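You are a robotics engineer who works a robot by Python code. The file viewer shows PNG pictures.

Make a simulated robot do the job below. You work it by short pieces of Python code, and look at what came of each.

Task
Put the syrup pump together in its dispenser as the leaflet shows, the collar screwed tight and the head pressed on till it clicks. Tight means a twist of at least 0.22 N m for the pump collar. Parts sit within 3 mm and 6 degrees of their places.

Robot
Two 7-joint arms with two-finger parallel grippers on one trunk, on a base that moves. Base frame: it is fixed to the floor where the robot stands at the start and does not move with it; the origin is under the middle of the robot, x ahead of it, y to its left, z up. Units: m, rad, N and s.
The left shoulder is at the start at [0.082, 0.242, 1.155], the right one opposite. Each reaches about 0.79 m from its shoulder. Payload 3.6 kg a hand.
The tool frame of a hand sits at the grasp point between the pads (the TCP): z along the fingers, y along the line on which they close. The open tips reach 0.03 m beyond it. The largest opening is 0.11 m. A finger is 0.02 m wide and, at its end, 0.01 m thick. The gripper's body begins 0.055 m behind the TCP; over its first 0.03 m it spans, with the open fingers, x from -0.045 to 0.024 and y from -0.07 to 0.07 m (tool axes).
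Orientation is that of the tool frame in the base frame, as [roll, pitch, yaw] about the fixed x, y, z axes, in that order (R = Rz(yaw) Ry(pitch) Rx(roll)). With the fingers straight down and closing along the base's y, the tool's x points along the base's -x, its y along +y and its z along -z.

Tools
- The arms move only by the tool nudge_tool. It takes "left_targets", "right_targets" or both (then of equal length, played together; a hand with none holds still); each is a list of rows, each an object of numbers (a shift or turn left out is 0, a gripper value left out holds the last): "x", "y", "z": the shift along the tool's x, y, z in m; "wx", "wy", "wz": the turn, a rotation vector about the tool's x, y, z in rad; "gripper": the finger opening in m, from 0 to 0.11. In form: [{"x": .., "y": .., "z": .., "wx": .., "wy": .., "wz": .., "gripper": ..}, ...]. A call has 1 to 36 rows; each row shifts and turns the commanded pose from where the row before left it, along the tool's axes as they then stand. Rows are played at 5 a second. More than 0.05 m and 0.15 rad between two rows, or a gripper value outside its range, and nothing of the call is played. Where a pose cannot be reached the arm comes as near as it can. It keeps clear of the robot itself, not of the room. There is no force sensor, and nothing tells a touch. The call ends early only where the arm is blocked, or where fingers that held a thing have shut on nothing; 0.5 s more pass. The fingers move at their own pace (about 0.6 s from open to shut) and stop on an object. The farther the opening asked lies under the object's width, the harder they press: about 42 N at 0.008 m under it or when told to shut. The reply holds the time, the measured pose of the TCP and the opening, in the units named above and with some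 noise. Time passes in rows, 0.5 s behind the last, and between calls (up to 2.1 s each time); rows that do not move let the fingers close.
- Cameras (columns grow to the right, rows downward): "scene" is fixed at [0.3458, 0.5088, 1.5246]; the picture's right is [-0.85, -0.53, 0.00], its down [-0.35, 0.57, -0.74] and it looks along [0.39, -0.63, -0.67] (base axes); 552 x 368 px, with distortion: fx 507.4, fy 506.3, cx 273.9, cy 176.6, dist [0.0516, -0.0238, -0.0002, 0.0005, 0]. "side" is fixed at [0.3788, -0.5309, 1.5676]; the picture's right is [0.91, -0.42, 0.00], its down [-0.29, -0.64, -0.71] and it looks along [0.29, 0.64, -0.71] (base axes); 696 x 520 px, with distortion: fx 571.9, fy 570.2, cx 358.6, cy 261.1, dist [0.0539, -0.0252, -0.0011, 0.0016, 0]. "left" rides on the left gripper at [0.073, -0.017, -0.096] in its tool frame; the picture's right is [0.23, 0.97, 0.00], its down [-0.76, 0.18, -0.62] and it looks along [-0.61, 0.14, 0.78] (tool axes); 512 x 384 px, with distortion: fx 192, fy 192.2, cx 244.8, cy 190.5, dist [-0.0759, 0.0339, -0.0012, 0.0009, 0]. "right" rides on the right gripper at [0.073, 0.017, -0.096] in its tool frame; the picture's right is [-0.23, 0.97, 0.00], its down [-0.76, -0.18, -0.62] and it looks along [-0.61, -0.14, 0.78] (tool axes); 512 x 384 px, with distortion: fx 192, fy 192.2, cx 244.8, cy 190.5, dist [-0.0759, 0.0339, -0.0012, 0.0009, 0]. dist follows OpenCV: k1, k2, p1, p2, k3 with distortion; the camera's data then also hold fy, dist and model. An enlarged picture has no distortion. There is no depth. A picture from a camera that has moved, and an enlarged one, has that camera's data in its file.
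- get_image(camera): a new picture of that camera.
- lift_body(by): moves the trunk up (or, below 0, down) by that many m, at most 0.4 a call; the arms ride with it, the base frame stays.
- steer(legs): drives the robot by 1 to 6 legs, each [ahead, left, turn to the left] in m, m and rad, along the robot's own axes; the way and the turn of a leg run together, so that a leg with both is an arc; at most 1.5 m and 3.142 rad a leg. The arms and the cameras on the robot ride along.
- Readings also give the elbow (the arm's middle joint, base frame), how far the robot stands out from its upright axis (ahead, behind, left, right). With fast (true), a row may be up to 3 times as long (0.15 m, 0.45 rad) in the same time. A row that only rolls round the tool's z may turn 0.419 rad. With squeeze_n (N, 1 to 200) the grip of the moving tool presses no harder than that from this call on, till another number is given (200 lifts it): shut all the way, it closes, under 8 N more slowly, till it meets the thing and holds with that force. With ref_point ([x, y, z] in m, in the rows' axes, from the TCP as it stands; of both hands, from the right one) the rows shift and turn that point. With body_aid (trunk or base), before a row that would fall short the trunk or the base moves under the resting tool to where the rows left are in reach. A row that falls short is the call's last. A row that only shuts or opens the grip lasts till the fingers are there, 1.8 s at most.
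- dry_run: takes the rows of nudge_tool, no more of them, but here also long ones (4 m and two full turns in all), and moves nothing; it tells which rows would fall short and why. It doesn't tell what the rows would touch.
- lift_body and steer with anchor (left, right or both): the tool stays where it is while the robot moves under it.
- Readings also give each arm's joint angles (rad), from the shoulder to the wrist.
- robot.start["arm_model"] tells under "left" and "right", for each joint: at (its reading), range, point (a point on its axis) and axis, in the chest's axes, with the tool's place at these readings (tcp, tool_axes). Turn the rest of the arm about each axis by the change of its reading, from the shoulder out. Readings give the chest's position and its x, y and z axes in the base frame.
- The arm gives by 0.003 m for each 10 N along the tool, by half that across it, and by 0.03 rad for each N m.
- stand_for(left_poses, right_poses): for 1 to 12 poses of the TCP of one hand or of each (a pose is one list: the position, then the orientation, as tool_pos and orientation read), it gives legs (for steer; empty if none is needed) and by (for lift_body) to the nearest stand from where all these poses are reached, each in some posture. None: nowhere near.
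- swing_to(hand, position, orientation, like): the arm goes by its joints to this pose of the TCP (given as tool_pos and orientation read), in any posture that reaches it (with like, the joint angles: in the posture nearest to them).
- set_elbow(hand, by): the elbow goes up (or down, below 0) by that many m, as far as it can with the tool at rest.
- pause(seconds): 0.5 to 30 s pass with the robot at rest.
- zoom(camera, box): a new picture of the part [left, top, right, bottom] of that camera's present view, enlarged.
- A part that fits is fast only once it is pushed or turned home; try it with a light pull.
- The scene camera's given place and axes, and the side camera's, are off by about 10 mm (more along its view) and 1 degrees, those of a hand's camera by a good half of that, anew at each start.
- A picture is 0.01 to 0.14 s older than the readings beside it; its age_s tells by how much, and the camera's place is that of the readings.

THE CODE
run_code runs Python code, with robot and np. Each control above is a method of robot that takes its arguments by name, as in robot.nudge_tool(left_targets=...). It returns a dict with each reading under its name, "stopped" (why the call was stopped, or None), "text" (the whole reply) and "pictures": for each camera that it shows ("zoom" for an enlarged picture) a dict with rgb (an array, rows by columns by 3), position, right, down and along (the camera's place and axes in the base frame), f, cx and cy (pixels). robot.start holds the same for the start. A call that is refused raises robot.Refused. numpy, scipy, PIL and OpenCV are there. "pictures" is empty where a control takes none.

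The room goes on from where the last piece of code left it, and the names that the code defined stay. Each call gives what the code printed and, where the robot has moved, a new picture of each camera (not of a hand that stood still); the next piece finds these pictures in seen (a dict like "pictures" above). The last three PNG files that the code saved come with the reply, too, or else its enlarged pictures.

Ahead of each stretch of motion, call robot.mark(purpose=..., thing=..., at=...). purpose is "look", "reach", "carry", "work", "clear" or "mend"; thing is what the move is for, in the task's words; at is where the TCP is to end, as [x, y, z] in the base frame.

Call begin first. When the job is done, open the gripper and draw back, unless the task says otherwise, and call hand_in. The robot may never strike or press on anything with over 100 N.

Request:
begin()

```text
The code runs in /workdir/runs/start0.
time: 0.0
left_tool_pos: [0.3902, 0.1319, 1.1577]
left_orientation: [3.141, 0.003, 3.141]
left_grip_width: 0.11
left_joint angles: [2.435, 0.635, -1.721, 1.977, 2.819, -1.96, 1.951]
left_elbow: [0.2924, 0.4017, 1.3234]
right_tool_pos: [0.4344, -0.2667, 1.1353]
right_orientation: [-3.141, 0.0, 3.141]
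right_grip_width: 0.1101
right_joint angles: [2.265, 0.972, -1.656, 1.927, -1.976, 2.243, -2.96]
right_elbow: [0.2597, -0.4807, 1.2528]
trunk travel left (down, up): [-0.271, 0.492]
robot x, y, heading: [0.0007, -0.0005, 0.001]
stands out: [0.489, 0.27, 0.468, 0.55]
chest position: [0.0646, 0.0002, 1.1581]
chest axes: [[0.9846, 0.0, -0.1749], [0.0, 1.0, 0.0001], [0.1749, -0.0001, 0.9846]]
at 0 s; pictures: scene, right, left, side
```

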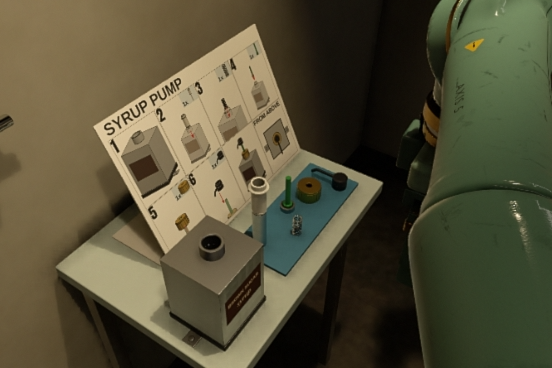

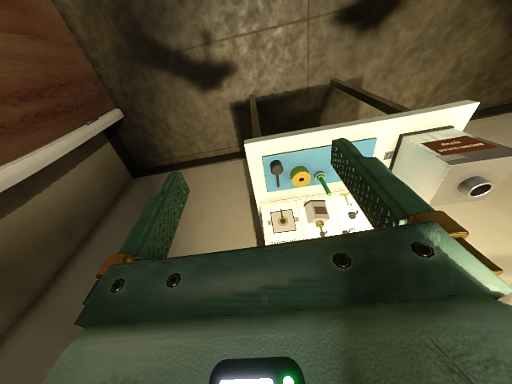

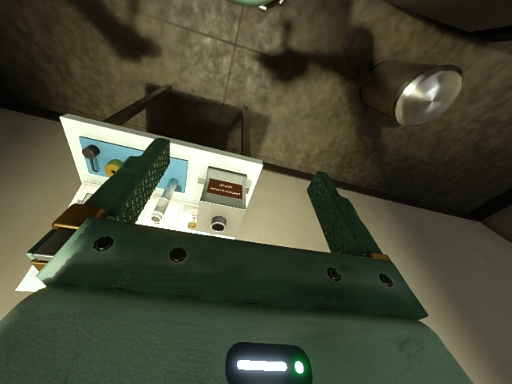

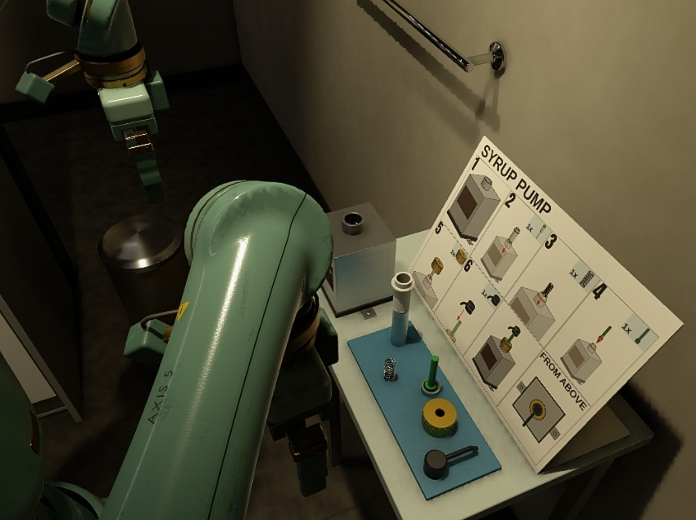

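```python
from PIL import Image
import cv2
def save(p,name):
    Image.fromarray(p['rgb'] if isinstance(p,dict) else p).save(name)
print(robot.start.keys())
print(robot.start['arm_model'])
z=robot.zoom(camera='side',box=[400,130,696,480]); 
print(z['text']); print({k:v for k,v in z['pictures']['zoom'].items() if k!='rgb'}, z['pictures']['zoom']['rgb'].shape)
save(z['pictures']['zoom'],'a.png')
z=robot.zoom(camera='scene',box=[85,15,315,255]); 
save(z['pictures']['zoom'],'b.png')
```

```text
dict_keys(['stopped', 'text', 'time', 'left_tool_pos', 'left_orientation', 'left_grip_width', 'left_joint angles', 'left_elbow', 'right_tool_pos', 'right_orientation', 'right_grip_width', 'right_joint angles', 'right_elbow', 'trunk travel left (down, up)', 'robot x, y, heading', 'stands out', 'chest position', 'chest axes', 'pictures', 'arm_model'])
{'left': {'at': [2.43404, 0.63443, -1.72089, 1.97659, 2.8194, -1.95913, 1.95128], 'range': [[-1.15192, 2.96706], [-0.40143, 2.56563], [-2.56563, 2.56563], [0.03491, 2.51327], [-2.86234, 2.86234], [-2.86234, 2.86234], [-3.00197, 3.00197]], 'point': [[0.0193, 0.1738, 0.0002], [0.0193, 0.2418, 0.0002], [0.0683, 0.2973, 0.0575], [0.197, 0.4035, 0.2014], [0.2395, 0.3212, 0.229], [0.288, 0.1321, 0.2444], [0.2977, 0.1321, 0.1902]], 'axis': [[0.0, -1.0, 0.0001], [-0.7603, 0.0, 0.6496], [-0.5232, -0.5928, -0.6123], [0.6942, 0.1204, -0.7097], [-0.2477, 0.9657, -0.0785], [-0.8794, 0.321, 0.3517], [-0.175, 0.0002, 0.9846]], 'slides': [False, False, False, False, False, False, False], 'tcp': [0.3213, 0.1321, 0.0573], 'tool_axes': [[-0.9846, -0.0008, -0.175], [-0.0008, 1.0, -0.0003], [0.175, -0.0002, -0.9846]]}, 'right': {'at': [2.26596, 0.97285, -1.65597, 1.92597, -1.97641, 2.24362, -2.96078], 'range': [[-1.15192, 2.96706], [-0.40143, 2.56563], [-2.56563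, 2.56563], [0.03491, 2.51327], [-2.86234, 2.86234], [-2.86234, 2.86234], [-3.00197, 3.00197]], 'point': [[0.0193, -0.1736, 0.0002], [0.0193, -0.2416, 0.0002], [0.0598, -0.319, 0.034], [0.1742, -0.4832, 0.1263], [0.2384, -0.4251, 0.1692], [0.3351, -0.2658, 0.2296], [0.3447, -0.2658, 0.1754]], 'axis': [[0.0, -1.0, 0.0001], [0.641, -0.0001, -0.7676], [0.4321, -0.8265, 0.3609], [-0.5847, 0.0479, 0.8098], [0.4935, 0.8133, 0.3082], [-0.0658, 0.8518, -0.5197], [0.175, -0.0001, -0.9846]], 'slides': [False, False, False, False, False, False, False], 'tcp': [0.3683, -0.2658, 0.0425], 'tool_axes': [[-0.9846, 0.0001, -0.175], [0.0001, 1.0, 0.0], [0.175, -0.0001, -0.9846]]}}
1.48 times; it has an f, cx and cy of its own
{'position': array([ 0.3788, -0.5309,  1.5676]), 'right': array([ 0.9098, -0.4151,  0.    ]), 'down': array([-0.2929, -0.642 , -0.7085]), 'along': array([ 0.2941,  0.6446, -0.7057]), 'f': 847.3, 'cx': 169.1, 'cy': 193.9, 'age_s': 0.03} (517, 696, 3)
at 0 s; pictures: a.png, b.png
```

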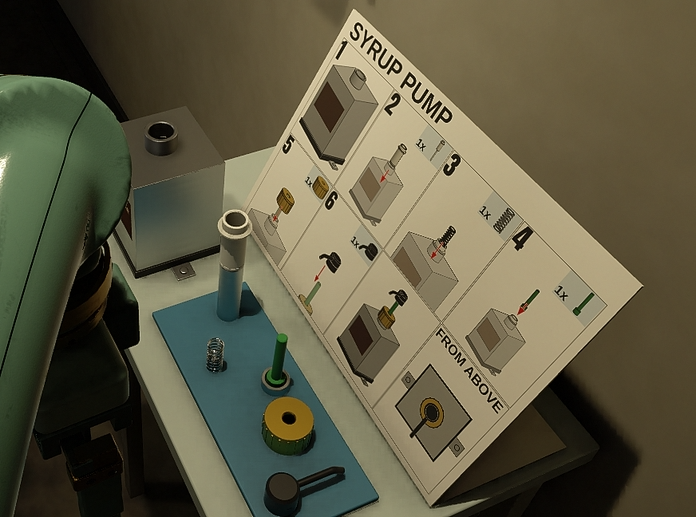

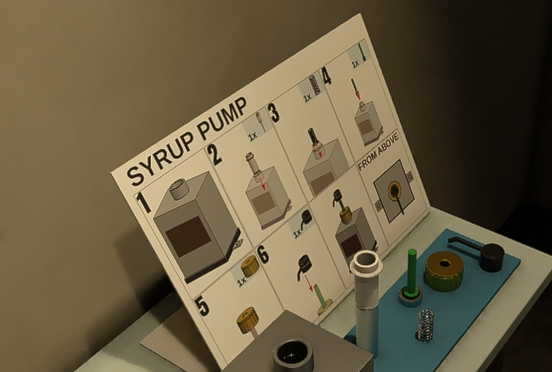

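```python
def Z(cam,box,name=None):
    z=robot.zoom(camera=cam,box=[int(b) for b in box])['pictures']['zoom']
    if name: save(z,name)
    return z
z1=Z('side',[410,160,570,280],'a.png')
z2=Z('side',[500,240,660,400],'b.png')
z3=Z('side',[460,320,600,460],'c.png')
```

```text
at 0 s; pictures: a.png, b.png, c.png
```

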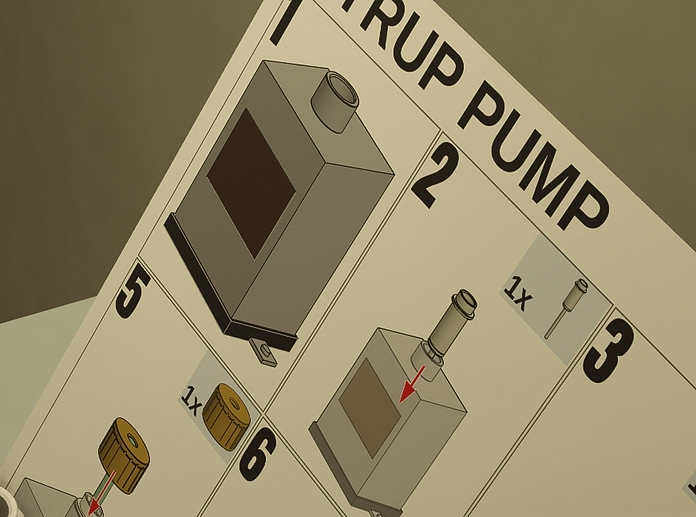

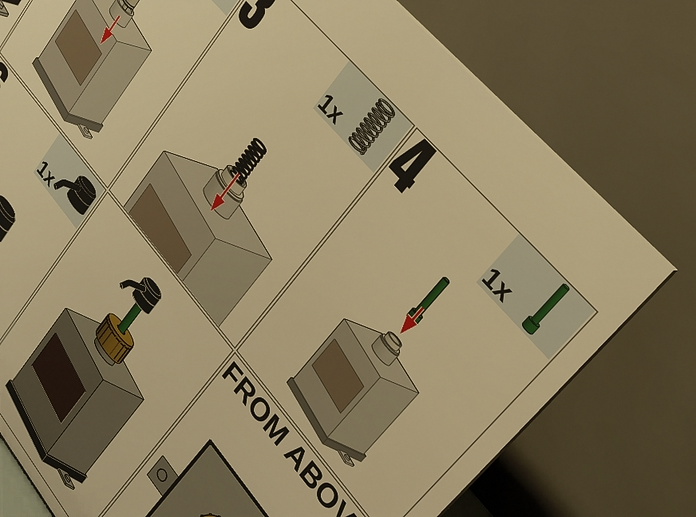

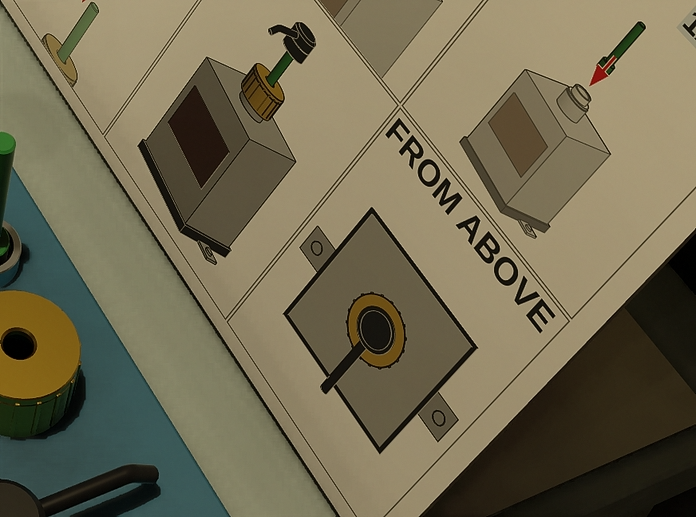

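```python
z1=Z('side',[405,230,520,350],'a.png')
z2=Z('scene',[185,110,300,220],'b.png')
z3=Z('scene',[165,45,285,165],'c.png')
```

```text
at 0 s; pictures: a.png, b.png, c.png
```

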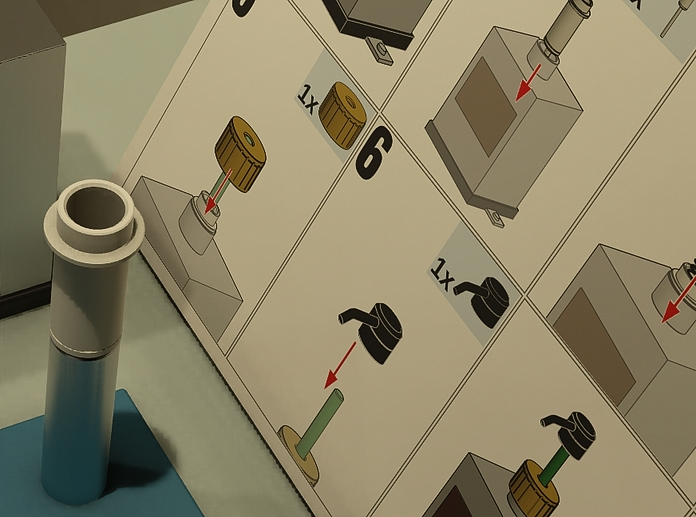

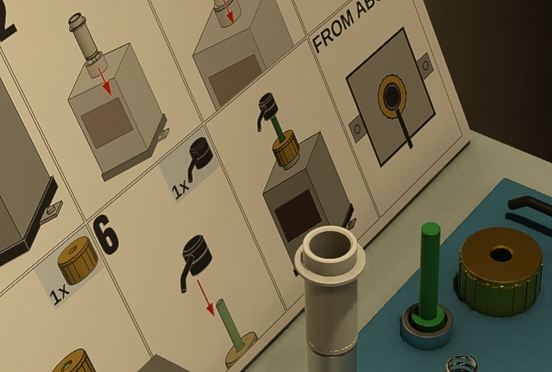

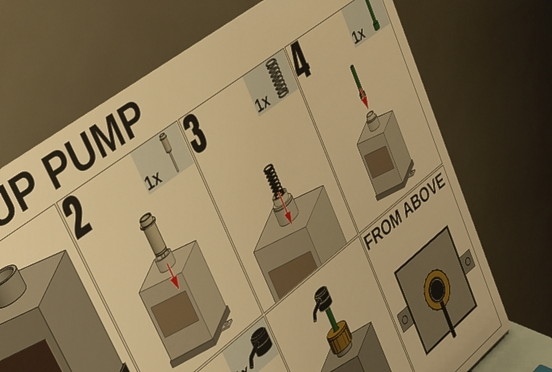

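```python
sA=Z('side',[350,260,466,350],'a.png')
sB=Z('side',[365,335,481,425],'b.png')
sC=Z('side',[400,395,520,505],'c.png')
```

```text
at 0 s; pictures: a.png, b.png, c.png
```

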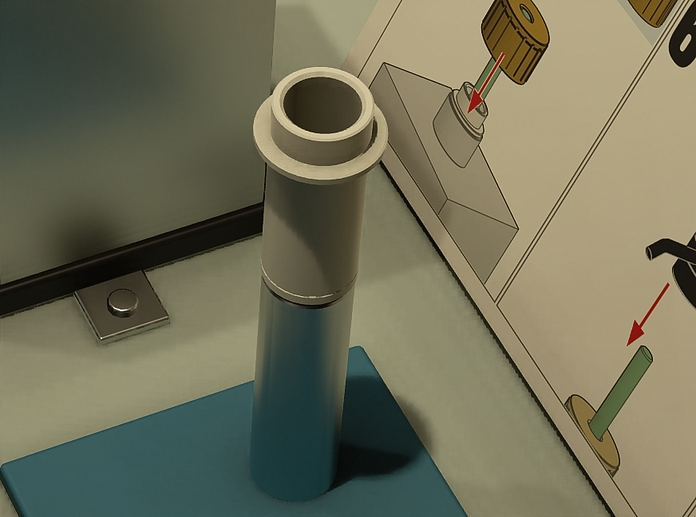

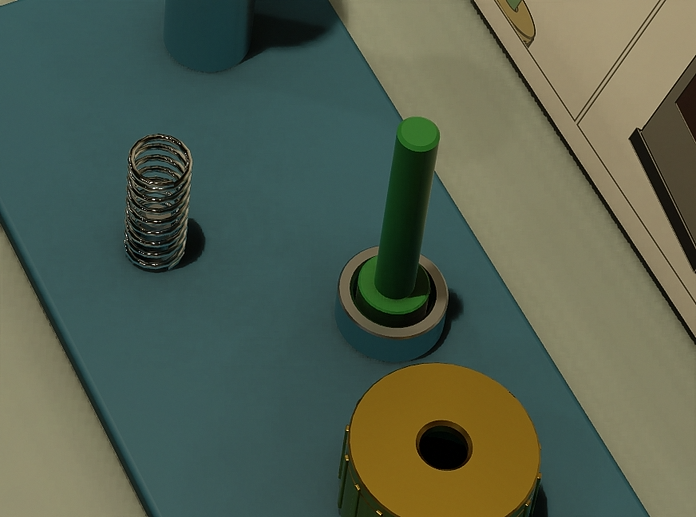

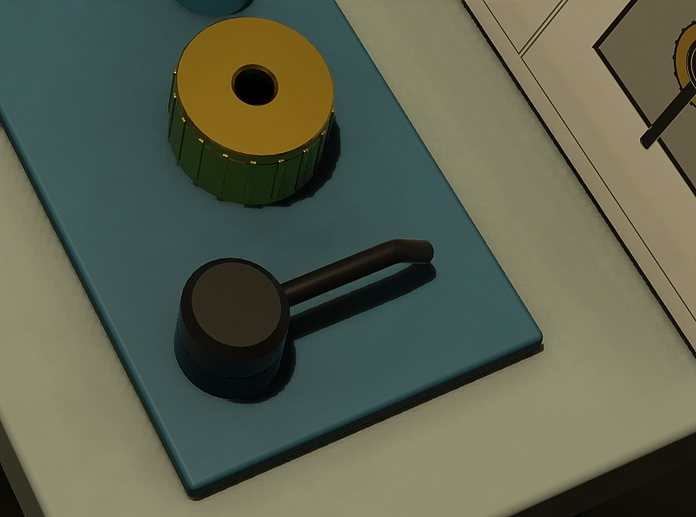

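```python
cA=Z('scene',[210,170,330,262],'a.png')
cB=Z('scene',[265,158,365,242],'b.png')
cC=Z('scene',[150,205,290,360],'c.png')
```

```text
at 0 s; pictures: a.png, b.png, c.png
```

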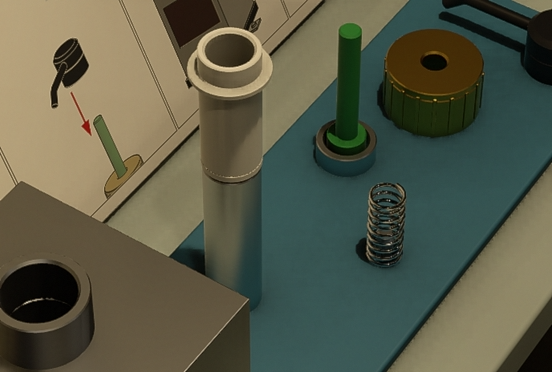

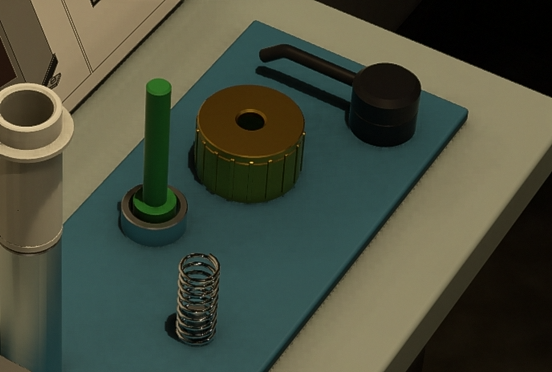

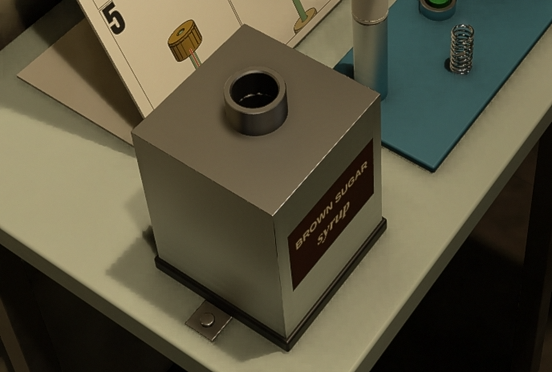

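```python
rA=Z('right',[235,115,385,235],'a.png')
rB=Z('right',[370,90,512,215],'b.png')
lA=Z('left',[140,135,275,245],'c.png')
for p in (sA,cA,rA,lA): print({k:v for k,v in p.items() if k!='rgb'})
print({k:v for k,v in robot.start['pictures']['left'].items() if k!='rgb'})
```

```text
{'position': array([ 0.3788, -0.5309,  1.5676]), 'right': array([ 0.9098, -0.4151,  0.    ]), 'down': array([-0.2929, -0.642 , -0.7085]), 'along': array([ 0.2941,  0.6446, -0.7057]), 'f': 3276.7, 'cx': 65.9, 'cy': 6.4, 'age_s': 0.03}
{'position': array([0.3458, 0.5088, 1.5246]), 'right': array([-0.8505, -0.5259,  0.    ]), 'down': array([-0.3535,  0.5717, -0.7404]), 'along': array([ 0.3894, -0.6297, -0.6722]), 'f': 2051.9, 'cx': 291.6, 'cy': 26.7, 'age_s': 0.042}
{'position': array([ 0.3616, -0.2486,  1.2305]), 'right': array([0.2275, 0.9738, 0.001 ]), 'down': array([ 0.7619, -0.1787,  0.6226]), 'along': array([ 0.6065, -0.1408, -0.7826]), 'f': 593.8, 'cx': 46.8, 'cy': 241.1, 'age_s': 0.036}
{'position': array([0.3182, 0.1142, 1.2546]), 'right': array([-2.283e-01,  9.736e-01,  4.000e-04]), 'down': array([0.762 , 0.1785, 0.6225]), 'along': array([ 0.606 ,  0.1425, -0.7826]), 'f': 653.4, 'cx': 387.4, 'cy': 193.2, 'age_s': 0.033}
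{'position': array([0.3182, 0.1142, 1.2546]), 'right': array([-2.283e-01,  9.736e-01,  4.000e-04]), 'down': array([0.762 , 0.1785, 0.6225]), 'along': array([ 0.606 ,  0.1425, -0.7826]), 'f': 192.0, 'cx': 244.8, 'cy': 190.5, 'fy': 192.2, 'dist': array([-0.0759,  0.0339, -0.0012,  0.0009,  0.    ]), 'model': 'radial', 'age_s': 0.033}
at 0 s; pictures: a.png, b.png, c.png
```

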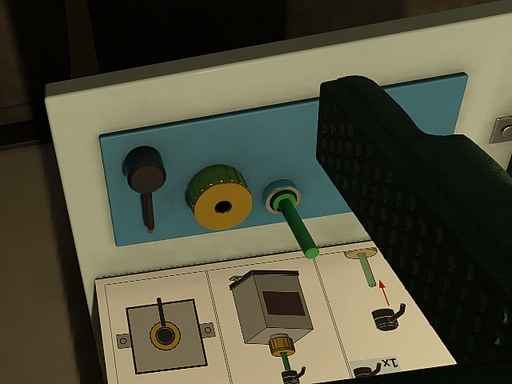

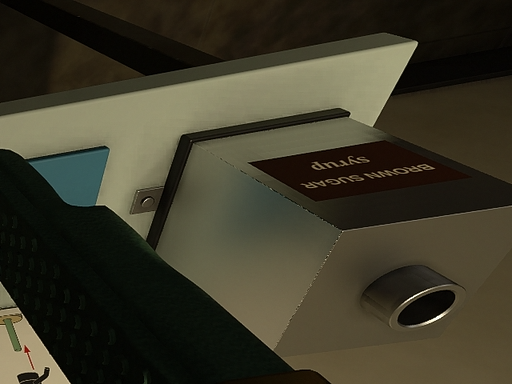

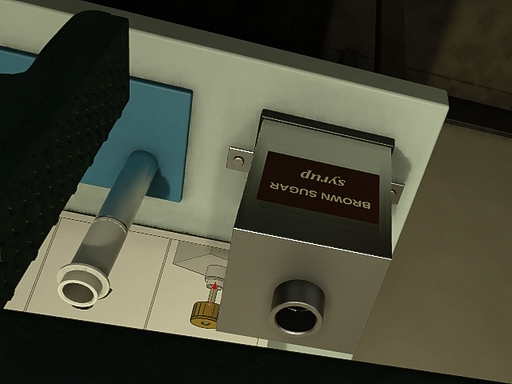

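```python
lB=Z('left',[50,105,170,205],'a.png')
sD=Z('side',[305,190,421,280],'b.png')
cD=Z('scene',[155,208,270,292],'c.png')
```

```text
at 0 s; pictures: a.png, b.png, c.png
```

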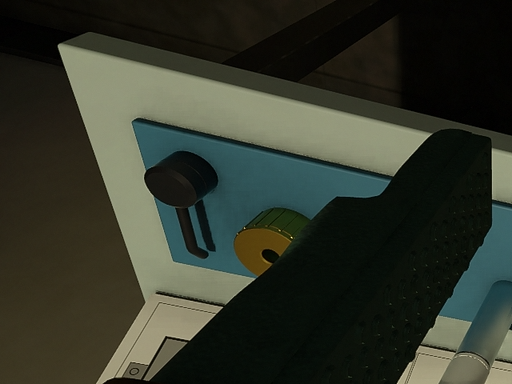

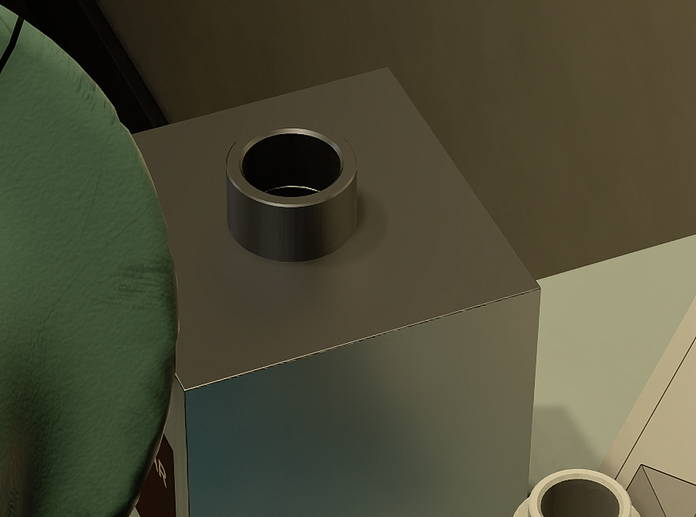

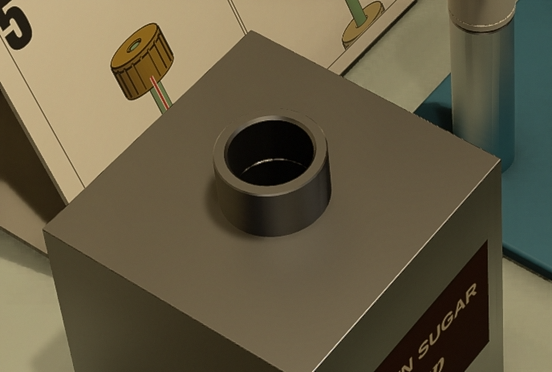

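```python
from scipy.spatial.transform import Rotation as Rot
from scipy.optimize import least_squares
np.set_printoptions(precision=4,suppress=True,linewidth=160)
def camR(p):
    M=np.array([p['right'],p['down'],p['along']],float).T
    u,s,vt=np.linalg.svd(M); return u@vt
def proj(p,X,d=np.zeros(6)):
    R=camR(p); t=np.array(p['position'])+R@d[:3]; R=R@Rot.from_rotvec(d[3:]).as_matrix()
    c=(np.atleast_2d(X)-t)@R
    return np.squeeze(np.c_[p['f']*c[:,0]/c[:,2]+p['cx'],p['f']*c[:,1]/c[:,2]+p['cy']])
def ray(p,uv,d=np.zeros(6)):
    R=camR(p); t=np.array(p['position'])+R@d[:3]; R=R@Rot.from_rotvec(d[3:]).as_matrix()
    v=R@np.array([(uv[0]-p['cx'])/p['f'],(uv[1]-p['cy'])/p['f'],1]); return t,v/np.linalg.norm(v)
def onz(p,uv,z,d=np.zeros(6)):
    t,v=ray(p,uv,d); return t+v*(z-t[2])/v[2]
for p in (sA,sB,sC,sD): p['cam']='side'
for p in (cA,cB,cC,cD): p['cam']='scene'
for p in (rA,rB): p['cam']='right'
for p in (lA,lB): p['cam']='left'
obs={
'neck':[(sD,291.5,166),(cD,270,153),(rB,428.5,306),(lA,296,317.5)],
'cyl':[(sA,323,103.5),(cA,229.5,49),(lA,79,292)],
'pis':[(sB,418,133),(cA,350,30),(cB,158.5,86.5),(rA,311.5,252.5)],
'col':[(sB,444.5,444),(sC,254.5,84),(cA,434,61),(cB,250,120),(rA,223.5,206.5),(lB,270,256)],
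'head':[(sC,236,304),(cB,386,85),(rA,146.5,178.5),(lB,168,185)],
'spr':[(sB,160,160),(cA,387.5,195),(cB,199.5,267)],
'm1':[(sC,192,492),(cB,468,110),(rA,99,135),(lB,132,121)],
'm2':[(sC,543,339),(cB,255,20),(rA,116,246),(lB,174,262)],
'm3':[(sA,1,467),(cC,433,168),(rA,467,74),(rB,109,148),(lA,193,92)],
'm4':[(sA,360,347),(lA,181,202)],
'd1':[(sD,185,390),(cD,501,160),(rB,342,230),(lA,233,228)],
'd2':[(sD,540,288),(cD,252,31),(lA,217,332)],
'd3':[(sD,388,68),(cD,43,231),(cC,131,131)],
'd4':[(cC,274,216),(lA,391,259)],
'bolt':[(sA,123,300),(rB,148,201),(lA,238,160),(rA,506,130)],
}
cams=['side','scene','right','left']
def tri(ob,D=None):
    A=np.zeros((3,3));b=np.zeros(3)
    for p,u,v in ob:
        t,r=ray(p,(u,v),D[p['cam']] if D else np.zeros(6)); M=np.eye(3)-np.outer(r,r);A+=M;b+=M@t
    return np.linalg.solve(A,b)
def BA(obs,level=[['m1','m2','m3','m4'],['d1','d2','d3','d4']],verbose=True):
    names=list(obs)
    x0=np.r_[np.zeros(24),np.concatenate([tri(obs[n]) for n in names])]
    def res(x):
        D={c:x[6*i:6*i+6] for i,c in enumerate(cams)}
        P={n:x[24+3*i:27+3*i] for i,n in enumerate(names)}
        r=[]
        for n in names:
            for p,u,v in obs[n]:
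                r+=list((proj(p,P[n],D[p['cam']])-[u,v])/p.get('sig',1.2))
        for c in cams:
            k=1 if c in('side','scene') else 0.55
            r+=list(D[c]/(k*np.array([.006,.006,.01,.01,.01,.01])))
        for g in level:
            zz=np.array([P[n][2] for n in g]); r+=list((zz-zz.mean())/0.0003)
        return np.array(r)
    s=least_squares(res,x0,x_scale=0.01)
    x=s.x
    D={c:x[6*i:6*i+6] for i,c in enumerate(cams)}
    P={n:x[24+3*i:27+3*i] for i,n in enumerate(names)}
    C=np.linalg.inv(s.jac.T@s.jac); sd=np.sqrt(np.diag(C))
    if verbose:
        print('cost',s.cost,len(s.fun))
        for c in cams: print(c,D[c])
        for i,n in enumerate(names): print(n,P[n],sd[24+3*i:27+3*i],[np.round(proj(p,P[n],D[p['cam']])-[u,v],1).tolist() for p,u,v in obs[n]])
    return D,P
D,P=BA(obs)
```

```text
cost 22.911456999581777 142
side [-0.0017 -0.0043  0.0062  0.0045  0.006  -0.0005]
scene [-0.0004 -0.0029  0.0058 -0.0018  0.0065 -0.0011]
right [-0.003  -0.0002  0.0007  0.0009 -0.0021 -0.0025]
left [ 0.0022  0.0001  0.0015 -0.0007  0.0019 -0.0025]
neck [0.6779 0.1369 0.9501] [0.0043 0.003  0.0044] [[-0.1, -0.7], [0.8, 0.5], [-1.2, 0.3], [0.8, 1.1]]
cyl [ 0.6929 -0.0134  0.9444] [0.0043 0.0026 0.0044] [[-0.1, -0.0], [-0.2, 1.0], [-1.3, 0.9]]
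pis [ 0.6944 -0.1184  0.8731] [0.0045 0.0027 0.0049] [[0.1, -0.1], [0.2, 0.3], [0.1, -0.1], [0.0, 0.0]]
col [ 0.6763 -0.1732  0.8185] [0.0045 0.0029 0.0055] [[-0.5, 0.1], [0.2, -0.1], [-0.2, -0.1], [0.1, -0.2], [-0.7, 0.1], [0.4, 0.5]]
head [ 0.6355 -0.232   0.8148] [0.0042 0.0031 0.0055] [[-0.7, 1.0], [0.4, -1.1], [0.2, -0.9], [1.4, 2.9]]
spr [ 0.646  -0.0718  0.8298] [0.0042 0.0026 0.0053] [[0.0, -0.0], [0.0, 0.2], [0.0, -0.2]]
m1 [ 0.6051 -0.2651  0.7865] [0.0041 0.0033 0.0058] [[0.1, -0.9], [0.3, 0.4], [-0.6, 1.9], [-0.7, -1.7]]
m2 [ 0.7241 -0.2691  0.7867] [0.005  0.0034 0.0058] [[0.4, -0.4], [-0.4, 0.3], [-0.1, -0.3], [-0.4, -1.5]]
m3 [0.6154 0.0238 0.7867] [0.0041 0.0028 0.0058] [[0.2, -0.1], [-0.2, 1.2], [0.2, -0.3], [-0.4, -0.7], [-1.1, 0.6]]
m4 [0.7341 0.02   0.7867] [0.0051 0.0029 0.0058] [[0.1, -0.0], [0.2, -0.4]]
d1 [0.6216 0.0841 0.929 ] [0.0039 0.0028 0.0045] [[0.4, 0.3], [-0.3, -0.7], [0.6, -0.8], [0.6, -1.0]]
d2 [0.7306 0.0806 0.929 ] [0.0047 0.0029 0.0045] [[-0.3, -0.0], [-0.7, -0.3], [-0.6, -1.5]]
d3 [0.7344 0.1896 0.9289] [0.0048 0.0034 0.0045] [[-0.0, -0.4], [0.2, -0.9], [0.1, 1.4]]
d4 [0.6252 0.1925 0.929 ] [0.004  0.0033 0.0045] [[-0.4, -0.7], [0.5, -0.9]]
bolt [0.6759 0.0669 0.7864] [0.0046 0.003  0.006 ] [[-0.0, 1.3], [-0.2, 0.6], [0.2, 1.1], [2.1, 0.4]]
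at 0 s; pictures: none, as the robot has not moved
```

```python
def undist(p,uv):
    K=np.array([[p['f'],0,p['cx']],[0,p.get('fy',p['f']),p['cy']],[0,0,1]])
    n=cv2.undistortPoints(np.array([[uv]],float),K,np.array(p['dist']))[0,0]
    return n*p['f']+[p['cx'],p['cy']]
S=robot.start['pictures']
for c in S: S[c]['cam']=c
for uv in [(135,177),(122,118),(112,112),(55,2),(240,157),(253,97),(333,82)]:
    print('right floor',uv,onz(S['right'],undist(S['right'],uv),0))
for uv in [(168,88),(245,107),(380,90),(260,8),(230,2),(400,10),(470,40),(470,215)]:
    print('left floor',uv,onz(S['left'],undist(S['left'],uv),0))
def T2(a,b): return tri([(S['side'],*undist(S['side'],a)),(S['scene'],*undist(S['scene'],b))],D)
print('leaf top L',T2((485,136),(94,126)),'top R',T2((683,323),(254,24)),'bot R',T2((538,473),(300,151)))
print('table',onz(S['scene'],undist(S['scene'],(383,183)),0.783),onz(S['scene'],undist(S['scene'],(56,267)),0.783),onz(lA,(448,105),0.783))
save(cv2.resize(np.clip(S['right']['rgb']*1.8,0,255).astype(np.uint8),None,fx=2,fy=2),'a.png')
save(cv2.resize(np.clip(S['left']['rgb']*1.8,0,255).astype(np.uint8),None,fx=2,fy=2),'b.png')
dn=[np.pi,0,np.pi]
poses=[[0.693,-0.013,0.965]+dn,[0.693,-0.013,1.14]+dn,[0.678,0.137,1.14]+dn,[0.678,0.137,0.98]+dn,[0.646,-0.072,0.85]+dn,[0.694,-0.118,0.885]+dn,[0.676,-0.173,0.825]+dn,[0.635,-0.232,0.825]+dn]
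print(robot.stand_for(left_poses=poses)['text'])
print(robot.stand_for(right_poses=poses)['text'])
```

```text
right floor (135, 177) [ 0.9841 -1.287   0.    ]
right floor (122, 118) [ 0.5525 -1.1076  0.    ]
right floor (112, 112) [ 0.5034 -1.148   0.    ]
right floor (55, 2) [ 0.0285 -1.076   0.    ]
right floor (240, 157) [ 1.0073 -0.4337  0.    ]
right floor (253, 97) [ 0.6327 -0.2606  0.    ]
right floor (333, 82) [ 0.6535  0.207  -0.    ]
left floor (168, 88) [ 0.6336 -0.2835  0.    ]
left floor (245, 107) [0.6398 0.1912 0.    ]
left floor (380, 90) [0.3476 0.9623 0.    ]
left floor (260, 8) [0.1702 0.1552 0.    ]
left floor (230, 2) [0.1829 0.0091 0.    ]
left floor (400, 10) [0.0279 0.8213 0.    ]
left floor (470, 40) [0.0565 1.2514 0.    ]
left floor (470, 215) [1.0916 2.5374 0.    ]
leaf top L [0.9011 0.1164 1.0612] top R [ 0.8862 -0.2997  1.0596] bot R [ 0.7655 -0.2959  0.784 ]
table [ 0.5662 -0.2913  0.783 ] [0.9818 0.2274 0.783 ] [0.5805 0.2278 0.783 ]
legs: [[0.225, -0.15, 0.0]]
by: 0.0
legs: [[0.225, 0.15, 0.0]]
by: 0.0
at 0 s; pictures: scene, side, a.png, b.png
```

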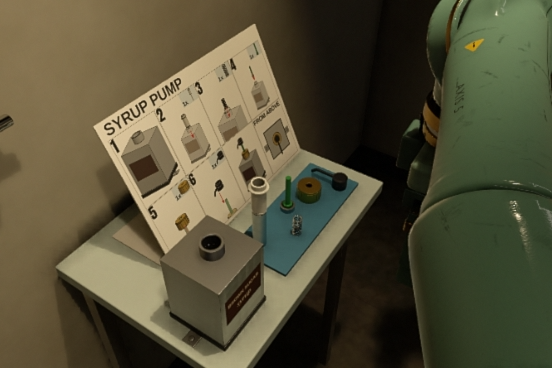

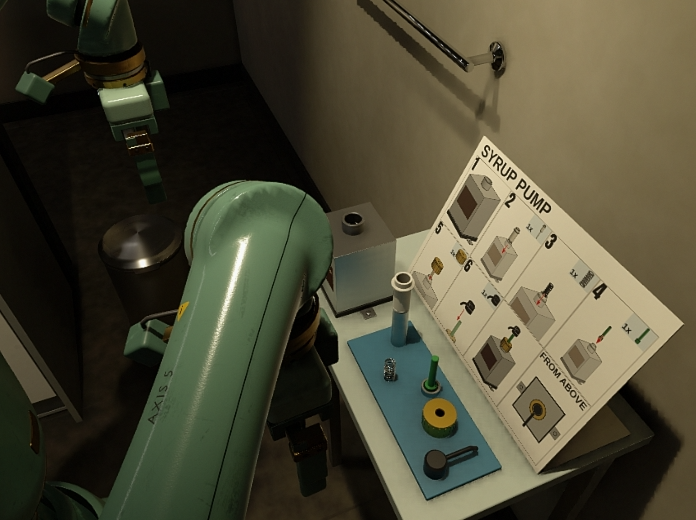

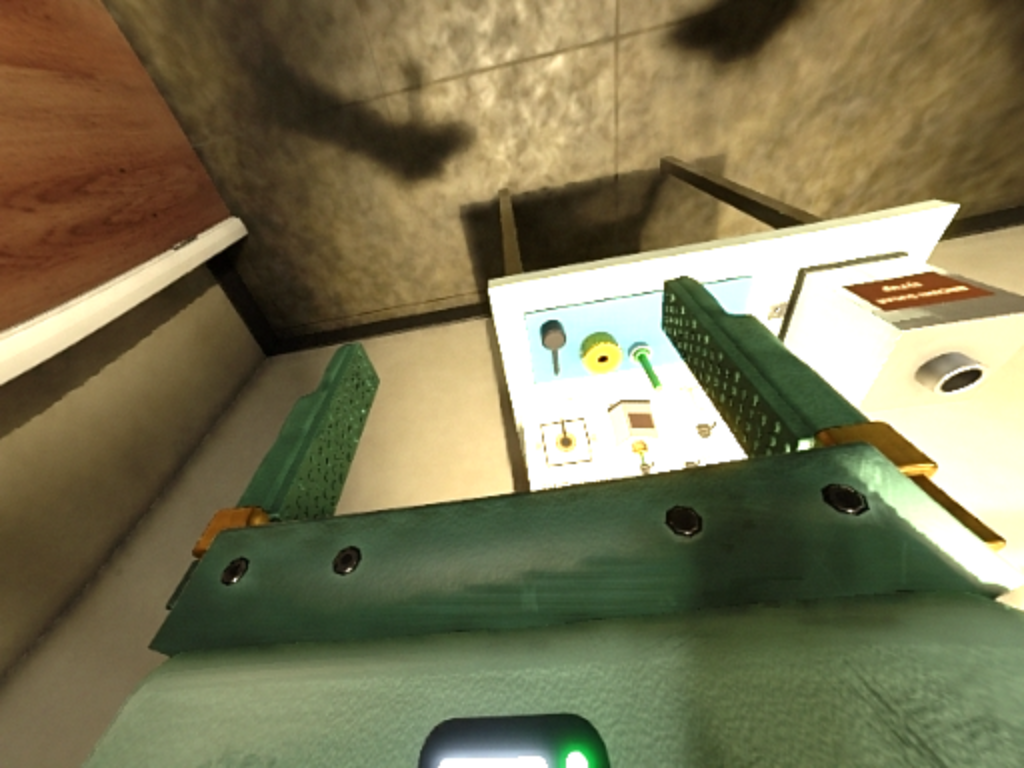

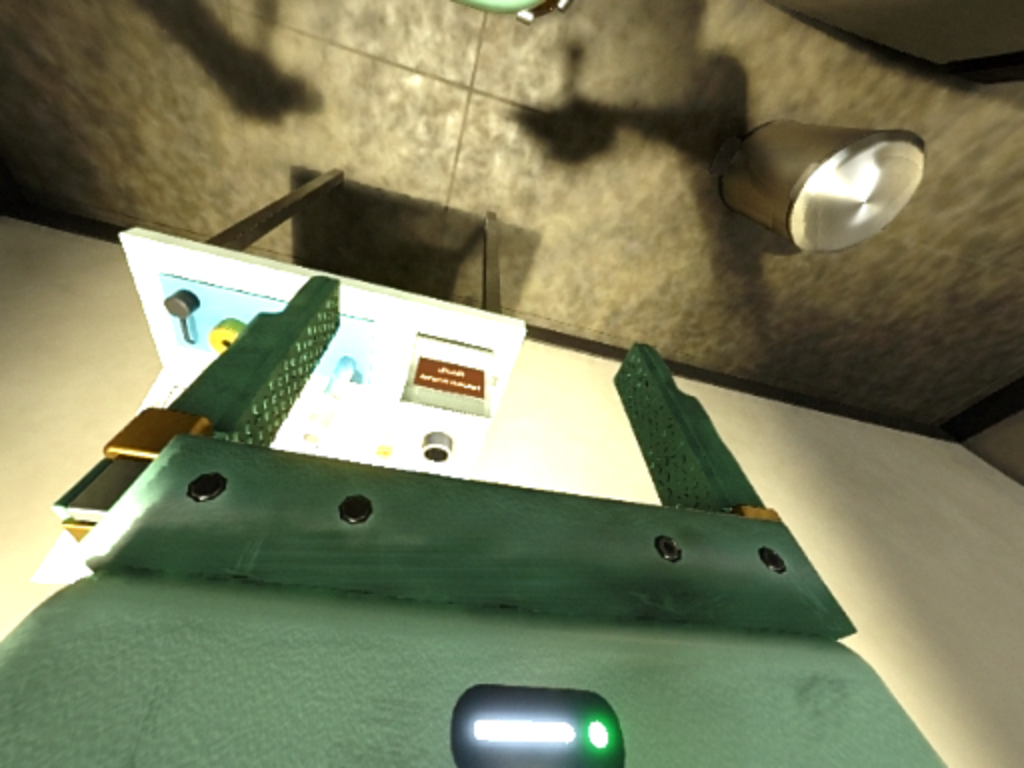

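```python
AM=robot.start['arm_model']
def fk(q,hand,cp,cR):
    m=AM[hand]; T=np.eye(4); pts=[]
    for i in range(7):
        a=np.array(m['axis'][i]);a=a/np.linalg.norm(a);p=np.array(m['point'][i])
        pts.append(T[:3,:3]@p+T[:3,3])
        R=Rot.from_rotvec(a*(q[i]-m['at'][i])).as_matrix(); A=np.eye(4);A[:3,:3]=R;A[:3,3]=p-R@p; T=T@A
    tcp=T[:3,:3]@np.array(m['tcp'])+T[:3,3]; Rt=T[:3,:3]@np.array(m['tool_axes']).T
    return cp+cR@tcp,cR@Rt,np.array([cp+cR@p for p in pts])
cp0=np.array(robot.start['chest position']);cR0=np.array(robot.start['chest axes']).T
qL0=np.array(robot.start['left_joint angles']);qR0=np.array(robot.start['right_joint angles'])
print(fk(qL0,'left',cp0,cR0))
def Rdown(a): return Rot.from_euler('xyz',[np.pi,0,np.pi+a]).as_matrix()
def ik(q,hand,cp,cR,p,R):
    q=q.copy()
    for it in range(200):
        t,Rt,_=fk(q,hand,cp,cR); e=np.r_[p-t,Rot.from_matrix(R@Rt.T).as_rotvec()]
        if np.linalg.norm(e)<1e-4: break
        J=np.zeros((6,7))
        for i in range(7):
            q2=q.copy();q2[i]+=1e-5;t2,R2,_=fk(q2,hand,cp,cR);J[:,i]=np.r_[t2-t,Rot.from_matrix(R2@Rt.T).as_rotvec()]/1e-5
        n=np.linalg.norm(e); e=e*min(1,0.03/n)
        q+=J.T@np.linalg.solve(J@J.T+1e-6*np.eye(6),e)
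    return q
def segd(a,b,c,d):
    s=np.linspace(0,1,40)[:,None];A=a+(b-a)*s;B=c+(d-c)*s
    return np.min(np.linalg.norm(A[:,None]-B[None],axis=2))
for base in [(0.225,-0.15),(0.2,-0.2),(0.2,-0.25),(0.2,-0.3),(0.225,-0.3),(0.2,-0.35)]:
    cp=cp0+[base[0],base[1],0]; q=qL0; print(base)
    tr,_,pr=fk(qR0,'right',cp,cR0)
    for nm,p,tgt in [('cyl',[0.693,-0.013,0.965],P['cyl']),('neckhi',[0.678,0.137,1.14],P['neck']),('neck',[0.678,0.137,1.02],P['neck']),('col',[0.676,-0.173,0.825],P['col']),('head',[0.635,-0.232,0.825],P['head'])]:
        q=ik(q,'left',cp,cR0,np.array(p),Rdown(0)); t,_,pl=fk(q,'left',cp,cR0)
        o=[min(segd(S[c]['position'],tgt,a,b) for a,b in [(pl[1],pl[3]),(pl[3],pl[5]),(pr[1],pr[3]),(pr[3],pr[5]),(pr[5],tr)]) for c in('side','scene')]
        print('  ',nm,np.round(q,2),np.round(pl[3],2),np.round(o,3))
```

```text
(array([0.3911, 0.1326, 1.1586]), array([[-1.    , -0.0003,  0.0016],
       [-0.0002,  1.    ,  0.0006],
       [-0.0016,  0.0007, -1.    ]]), array([[0.0836, 0.174 , 1.1549],
       [0.0836, 0.242 , 1.1549],
       [0.1418, 0.2975, 1.2028],
       [0.2936, 0.4038, 1.3221],
       [0.3402, 0.3215, 1.3419],
       [0.3907, 0.1324, 1.3486],
       [0.3909, 0.1325, 1.2936]]))
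(0.225, -0.15)
   cyl [ 1.92  0.62 -1.78  1.89  2.19 -1.7   1.77] [0.58 0.25 1.2 ] [0.147 0.015]
   neckhi [ 2.36  0.97 -1.8   1.84  2.75 -2.19  1.63] [0.48 0.33 1.27] [0.212 0.021]
   neck [ 2.06  1.05 -1.77  1.99  2.36 -1.91  1.54] [0.48 0.35 1.2 ] [0.199 0.007]
   col [ 1.6   0.11 -1.84  1.53  1.88 -1.52  1.91] [0.62 0.1  1.1 ] [0.104 0.013]
   head [ 1.59 -0.06 -1.86  1.49  1.88 -1.53  2.04] [0.61 0.04 1.1 ] [0.093 0.017]
(0.2, -0.2)
   cyl [ 1.89  0.72 -1.76  1.83  2.19 -1.75  1.63] [0.53 0.23 1.19] [0.147 0.002]
   neckhi [ 2.33  1.01 -1.79  1.69  2.73 -2.27  1.51] [0.45 0.29 1.25] [0.222 0.067]
   neck [ 2.02  1.1  -1.75  1.84  2.35 -1.96  1.37] [0.44 0.31 1.2 ] [0.199 0.045]
   col [ 1.59  0.24 -1.82  1.56  1.87 -1.53  1.8 ] [0.59 0.09 1.1 ] [0.104 0.019]
   head [ 1.59  0.09 -1.84  1.56  1.86 -1.53  1.97] [0.59 0.04 1.1 ] [0.093 0.027]
(0.2, -0.25)
   cyl [ 1.89  0.85 -1.76  1.84  2.19 -1.77  1.53] [0.51 0.21 1.18] [0.147 0.027]
   neckhi [ 2.32  1.09 -1.79  1.63  2.73 -2.35  1.42] [0.43 0.26 1.24] [0.252 0.098]
   neck [ 2.01  1.19 -1.73  1.78  2.35 -2.01  1.25] [0.42 0.27 1.19] [0.199 0.072]
   col [ 1.6   0.39 -1.82  1.66  1.84 -1.52  1.76] [0.58 0.08 1.1 ] [0.104 0.021]
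   head [ 1.6   0.24 -1.85  1.7   1.83 -1.53  1.95] [0.59 0.04 1.1 ] [0.093 0.033]
(0.2, -0.3)
   cyl [ 1.88  0.97 -1.75  1.83  2.19 -1.8   1.41] [0.48 0.18 1.18] [0.147 0.055]
   neckhi [ 2.31  1.15 -1.78  1.53  2.72 -2.43  1.32] [0.42 0.21 1.23] [0.274 0.128]
   neck [ 2.    1.25 -1.71  1.68  2.34 -2.04  1.11] [0.41 0.23 1.18] [0.197 0.096]
   col [ 1.6   0.54 -1.82  1.74  1.82 -1.51  1.69] [0.56 0.08 1.11] [0.104 0.023]
   head [ 1.6   0.4  -1.85  1.81  1.8  -1.52  1.91] [0.58 0.04 1.1 ] [0.093 0.039]
(0.225, -0.3)
   cyl [ 1.9   1.03 -1.77  1.94  2.18 -1.79  1.46] [0.49 0.19 1.18] [0.147 0.044]
   neckhi [ 2.36  1.22 -1.79  1.64  2.77 -2.47  1.4 ] [0.42 0.23 1.23] [0.26  0.118]
   neck [ 2.03  1.33 -1.73  1.79  2.35 -2.05  1.15] [0.41 0.24 1.18] [0.197 0.091]
   col [ 1.61  0.56 -1.85  1.84  1.79 -1.5   1.77] [0.58 0.08 1.11] [0.104 0.03 ]
   head [ 1.61  0.41 -1.88  1.91  1.77 -1.52  2.  ] [0.6  0.04 1.11] [0.093 0.046]
(0.2, -0.35)
   cyl [ 1.88  1.08 -1.74  1.79  2.19 -1.82  1.28] [0.46 0.15 1.17] [0.147 0.081]
   neckhi [ 2.3   1.18 -1.76  1.4   2.7  -2.49  1.21] [0.41 0.17 1.23] [0.259 0.156]
   neck [ 1.98  1.3  -1.69  1.56  2.33 -2.07  0.97] [0.39 0.18 1.18] [0.192 0.117]
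   col [ 1.59  0.68 -1.82  1.79  1.81 -1.5   1.59] [0.54 0.07 1.11] [0.104 0.031]
   head [ 1.6   0.55 -1.85  1.9   1.77 -1.51  1.84] [0.56 0.03 1.11] [0.093 0.041]
at 0 s; pictures: none, as the robot has not moved
```

```python
def projfull(p,X,d=np.zeros(6)):
    R=camR(p); t=np.array(p['position'])+R@d[:3]; R=R@Rot.from_rotvec(d[3:]).as_matrix()
    c=(np.atleast_2d(X)-t)@R
    K=np.array([[p['f'],0,p['cx']],[0,p.get('fy',p['f']),p['cy']],[0,0,1]])
    return np.squeeze(cv2.projectPoints(c,np.zeros(3),np.zeros(3),K,np.array(p.get('dist',np.zeros(5))))[0])
SZ={'side':(696,520),'scene':(552,368),'left':(512,384),'right':(512,384)}
def ZX(cam,X,k=6,name=None,full=None):
    if full is None: full=S[cam] if cam in('side','scene') else robot.get_image(camera=cam)['pictures'][cam]
    u,v=projfull(full,np.array(X,float),D[cam]); W,H=SZ[cam]; w,h=W/k/2,H/k/2
    u=np.clip(u,w,W-w);v=np.clip(v,h,H-h)
    z=Z(cam,[round(u-w),round(v-h),round(u+w),round(v+h)],name); z['cam']=cam; return z
def circ(c,r,n=72,a0=0,a1=2*np.pi,ax=None):
    a=np.linspace(a0,a1,n); Q=np.c_[r*np.cos(a),r*np.sin(a),0*a]
    if ax is not None: Q=Q@Rot.from_rotvec([-ax[1],ax[0],0]).as_matrix().T
    return np.array(c)+Q
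def over(p,circs=(),lines=(),k=2,gam=0.7,crop=None,name=None,grid=False):
    im=(255*(p['rgb']/255.)**gam).astype(np.uint8)
    x0,y0,x1,y1=crop if crop else (0,0,im.shape[1],im.shape[0])
    im=cv2.resize(im[y0:y1,x0:x1],None,fx=k,fy=k,interpolation=cv2.INTER_CUBIC)
    f=lambda X:(np.atleast_2d(projfull(p,X,D[p['cam']]))-[x0,y0]+0.5)*k-0.5
    for cc in circs:
        for u in f(circ(cc[0],cc[1],37,ax=cc[2] if len(cc)>2 else None)): cv2.circle(im,tuple(np.round(u*16).astype(int)),14,(255,0,0),-1,cv2.LINE_AA,4)
    for a,b in lines:
        u=f(np.array([a,b],float)); cv2.line(im,tuple(np.round(u[0]*16).astype(int)),tuple(np.round(u[1]*16).astype(int)),(255,0,255),1,cv2.LINE_AA,4)
    if grid:
        for x in range((x0//grid+1)*grid,x1,grid):
            X=int((x-x0+.5)*k); cv2.line(im,(X,0),(X,8),(255,255,0)); cv2.putText(im,str(x),(X-12,20),0,.4,(255,255,0))
            for y in range((y0//grid+1)*grid,y1,grid): cv2.circle(im,(X,int((y-y0+.5)*k)),1,(255,255,0),-1)
        for y in range((y0//grid+1)*grid,y1,grid):
            Y=int((y-y0+.5)*k); cv2.line(im,(0,Y),(8,Y),(255,255,0)); cv2.putText(im,str(y),(10,Y+4),0,.4,(255,255,0))
    if name: save(im,name)
    return im
up=lambda z:np.array([0,0,z])
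ref={}
for n,dz in [('neck',0),('cyl',-0.035),('spr',-0.02),('pis',-0.04),('col',-0.01),('head',-0.01)]:
    for c in('side','scene'): ref[n,c]=ZX(c,P[n]+up(dz))
def model(P):
    return [(P['cyl'],.0135),(P['cyl'],.0103),(P['cyl']-up(.011),.018),(P['cyl']-up(.068),.0135),(np.r_[P['cyl'][:2],.7867],.013),
     (P['neck'],.019),(P['neck'],.0144),(P['neck']-up(.021),.019),
     (P['spr'],.009),(np.r_[P['spr'][:2],.7867],.009),
     (P['pis'],.0055),(P['pis']-up(.068),.0098),(np.r_[P['pis'][:2],.7867],.015),
     (P['col'],.024),(P['col'],.0065),(np.r_[P['col'][:2],.7867],.024),
     (P['head'],.0125),(np.r_[P['head'][:2],.7867],.016)]
over(sA,model(P),name='a.png',crop=(150,40,500,517));over(sB,model(P),name='b.png');over(sC,model(P),name='c.png');
```

```text
at 0 s; pictures: a.png, b.png, c.png
```

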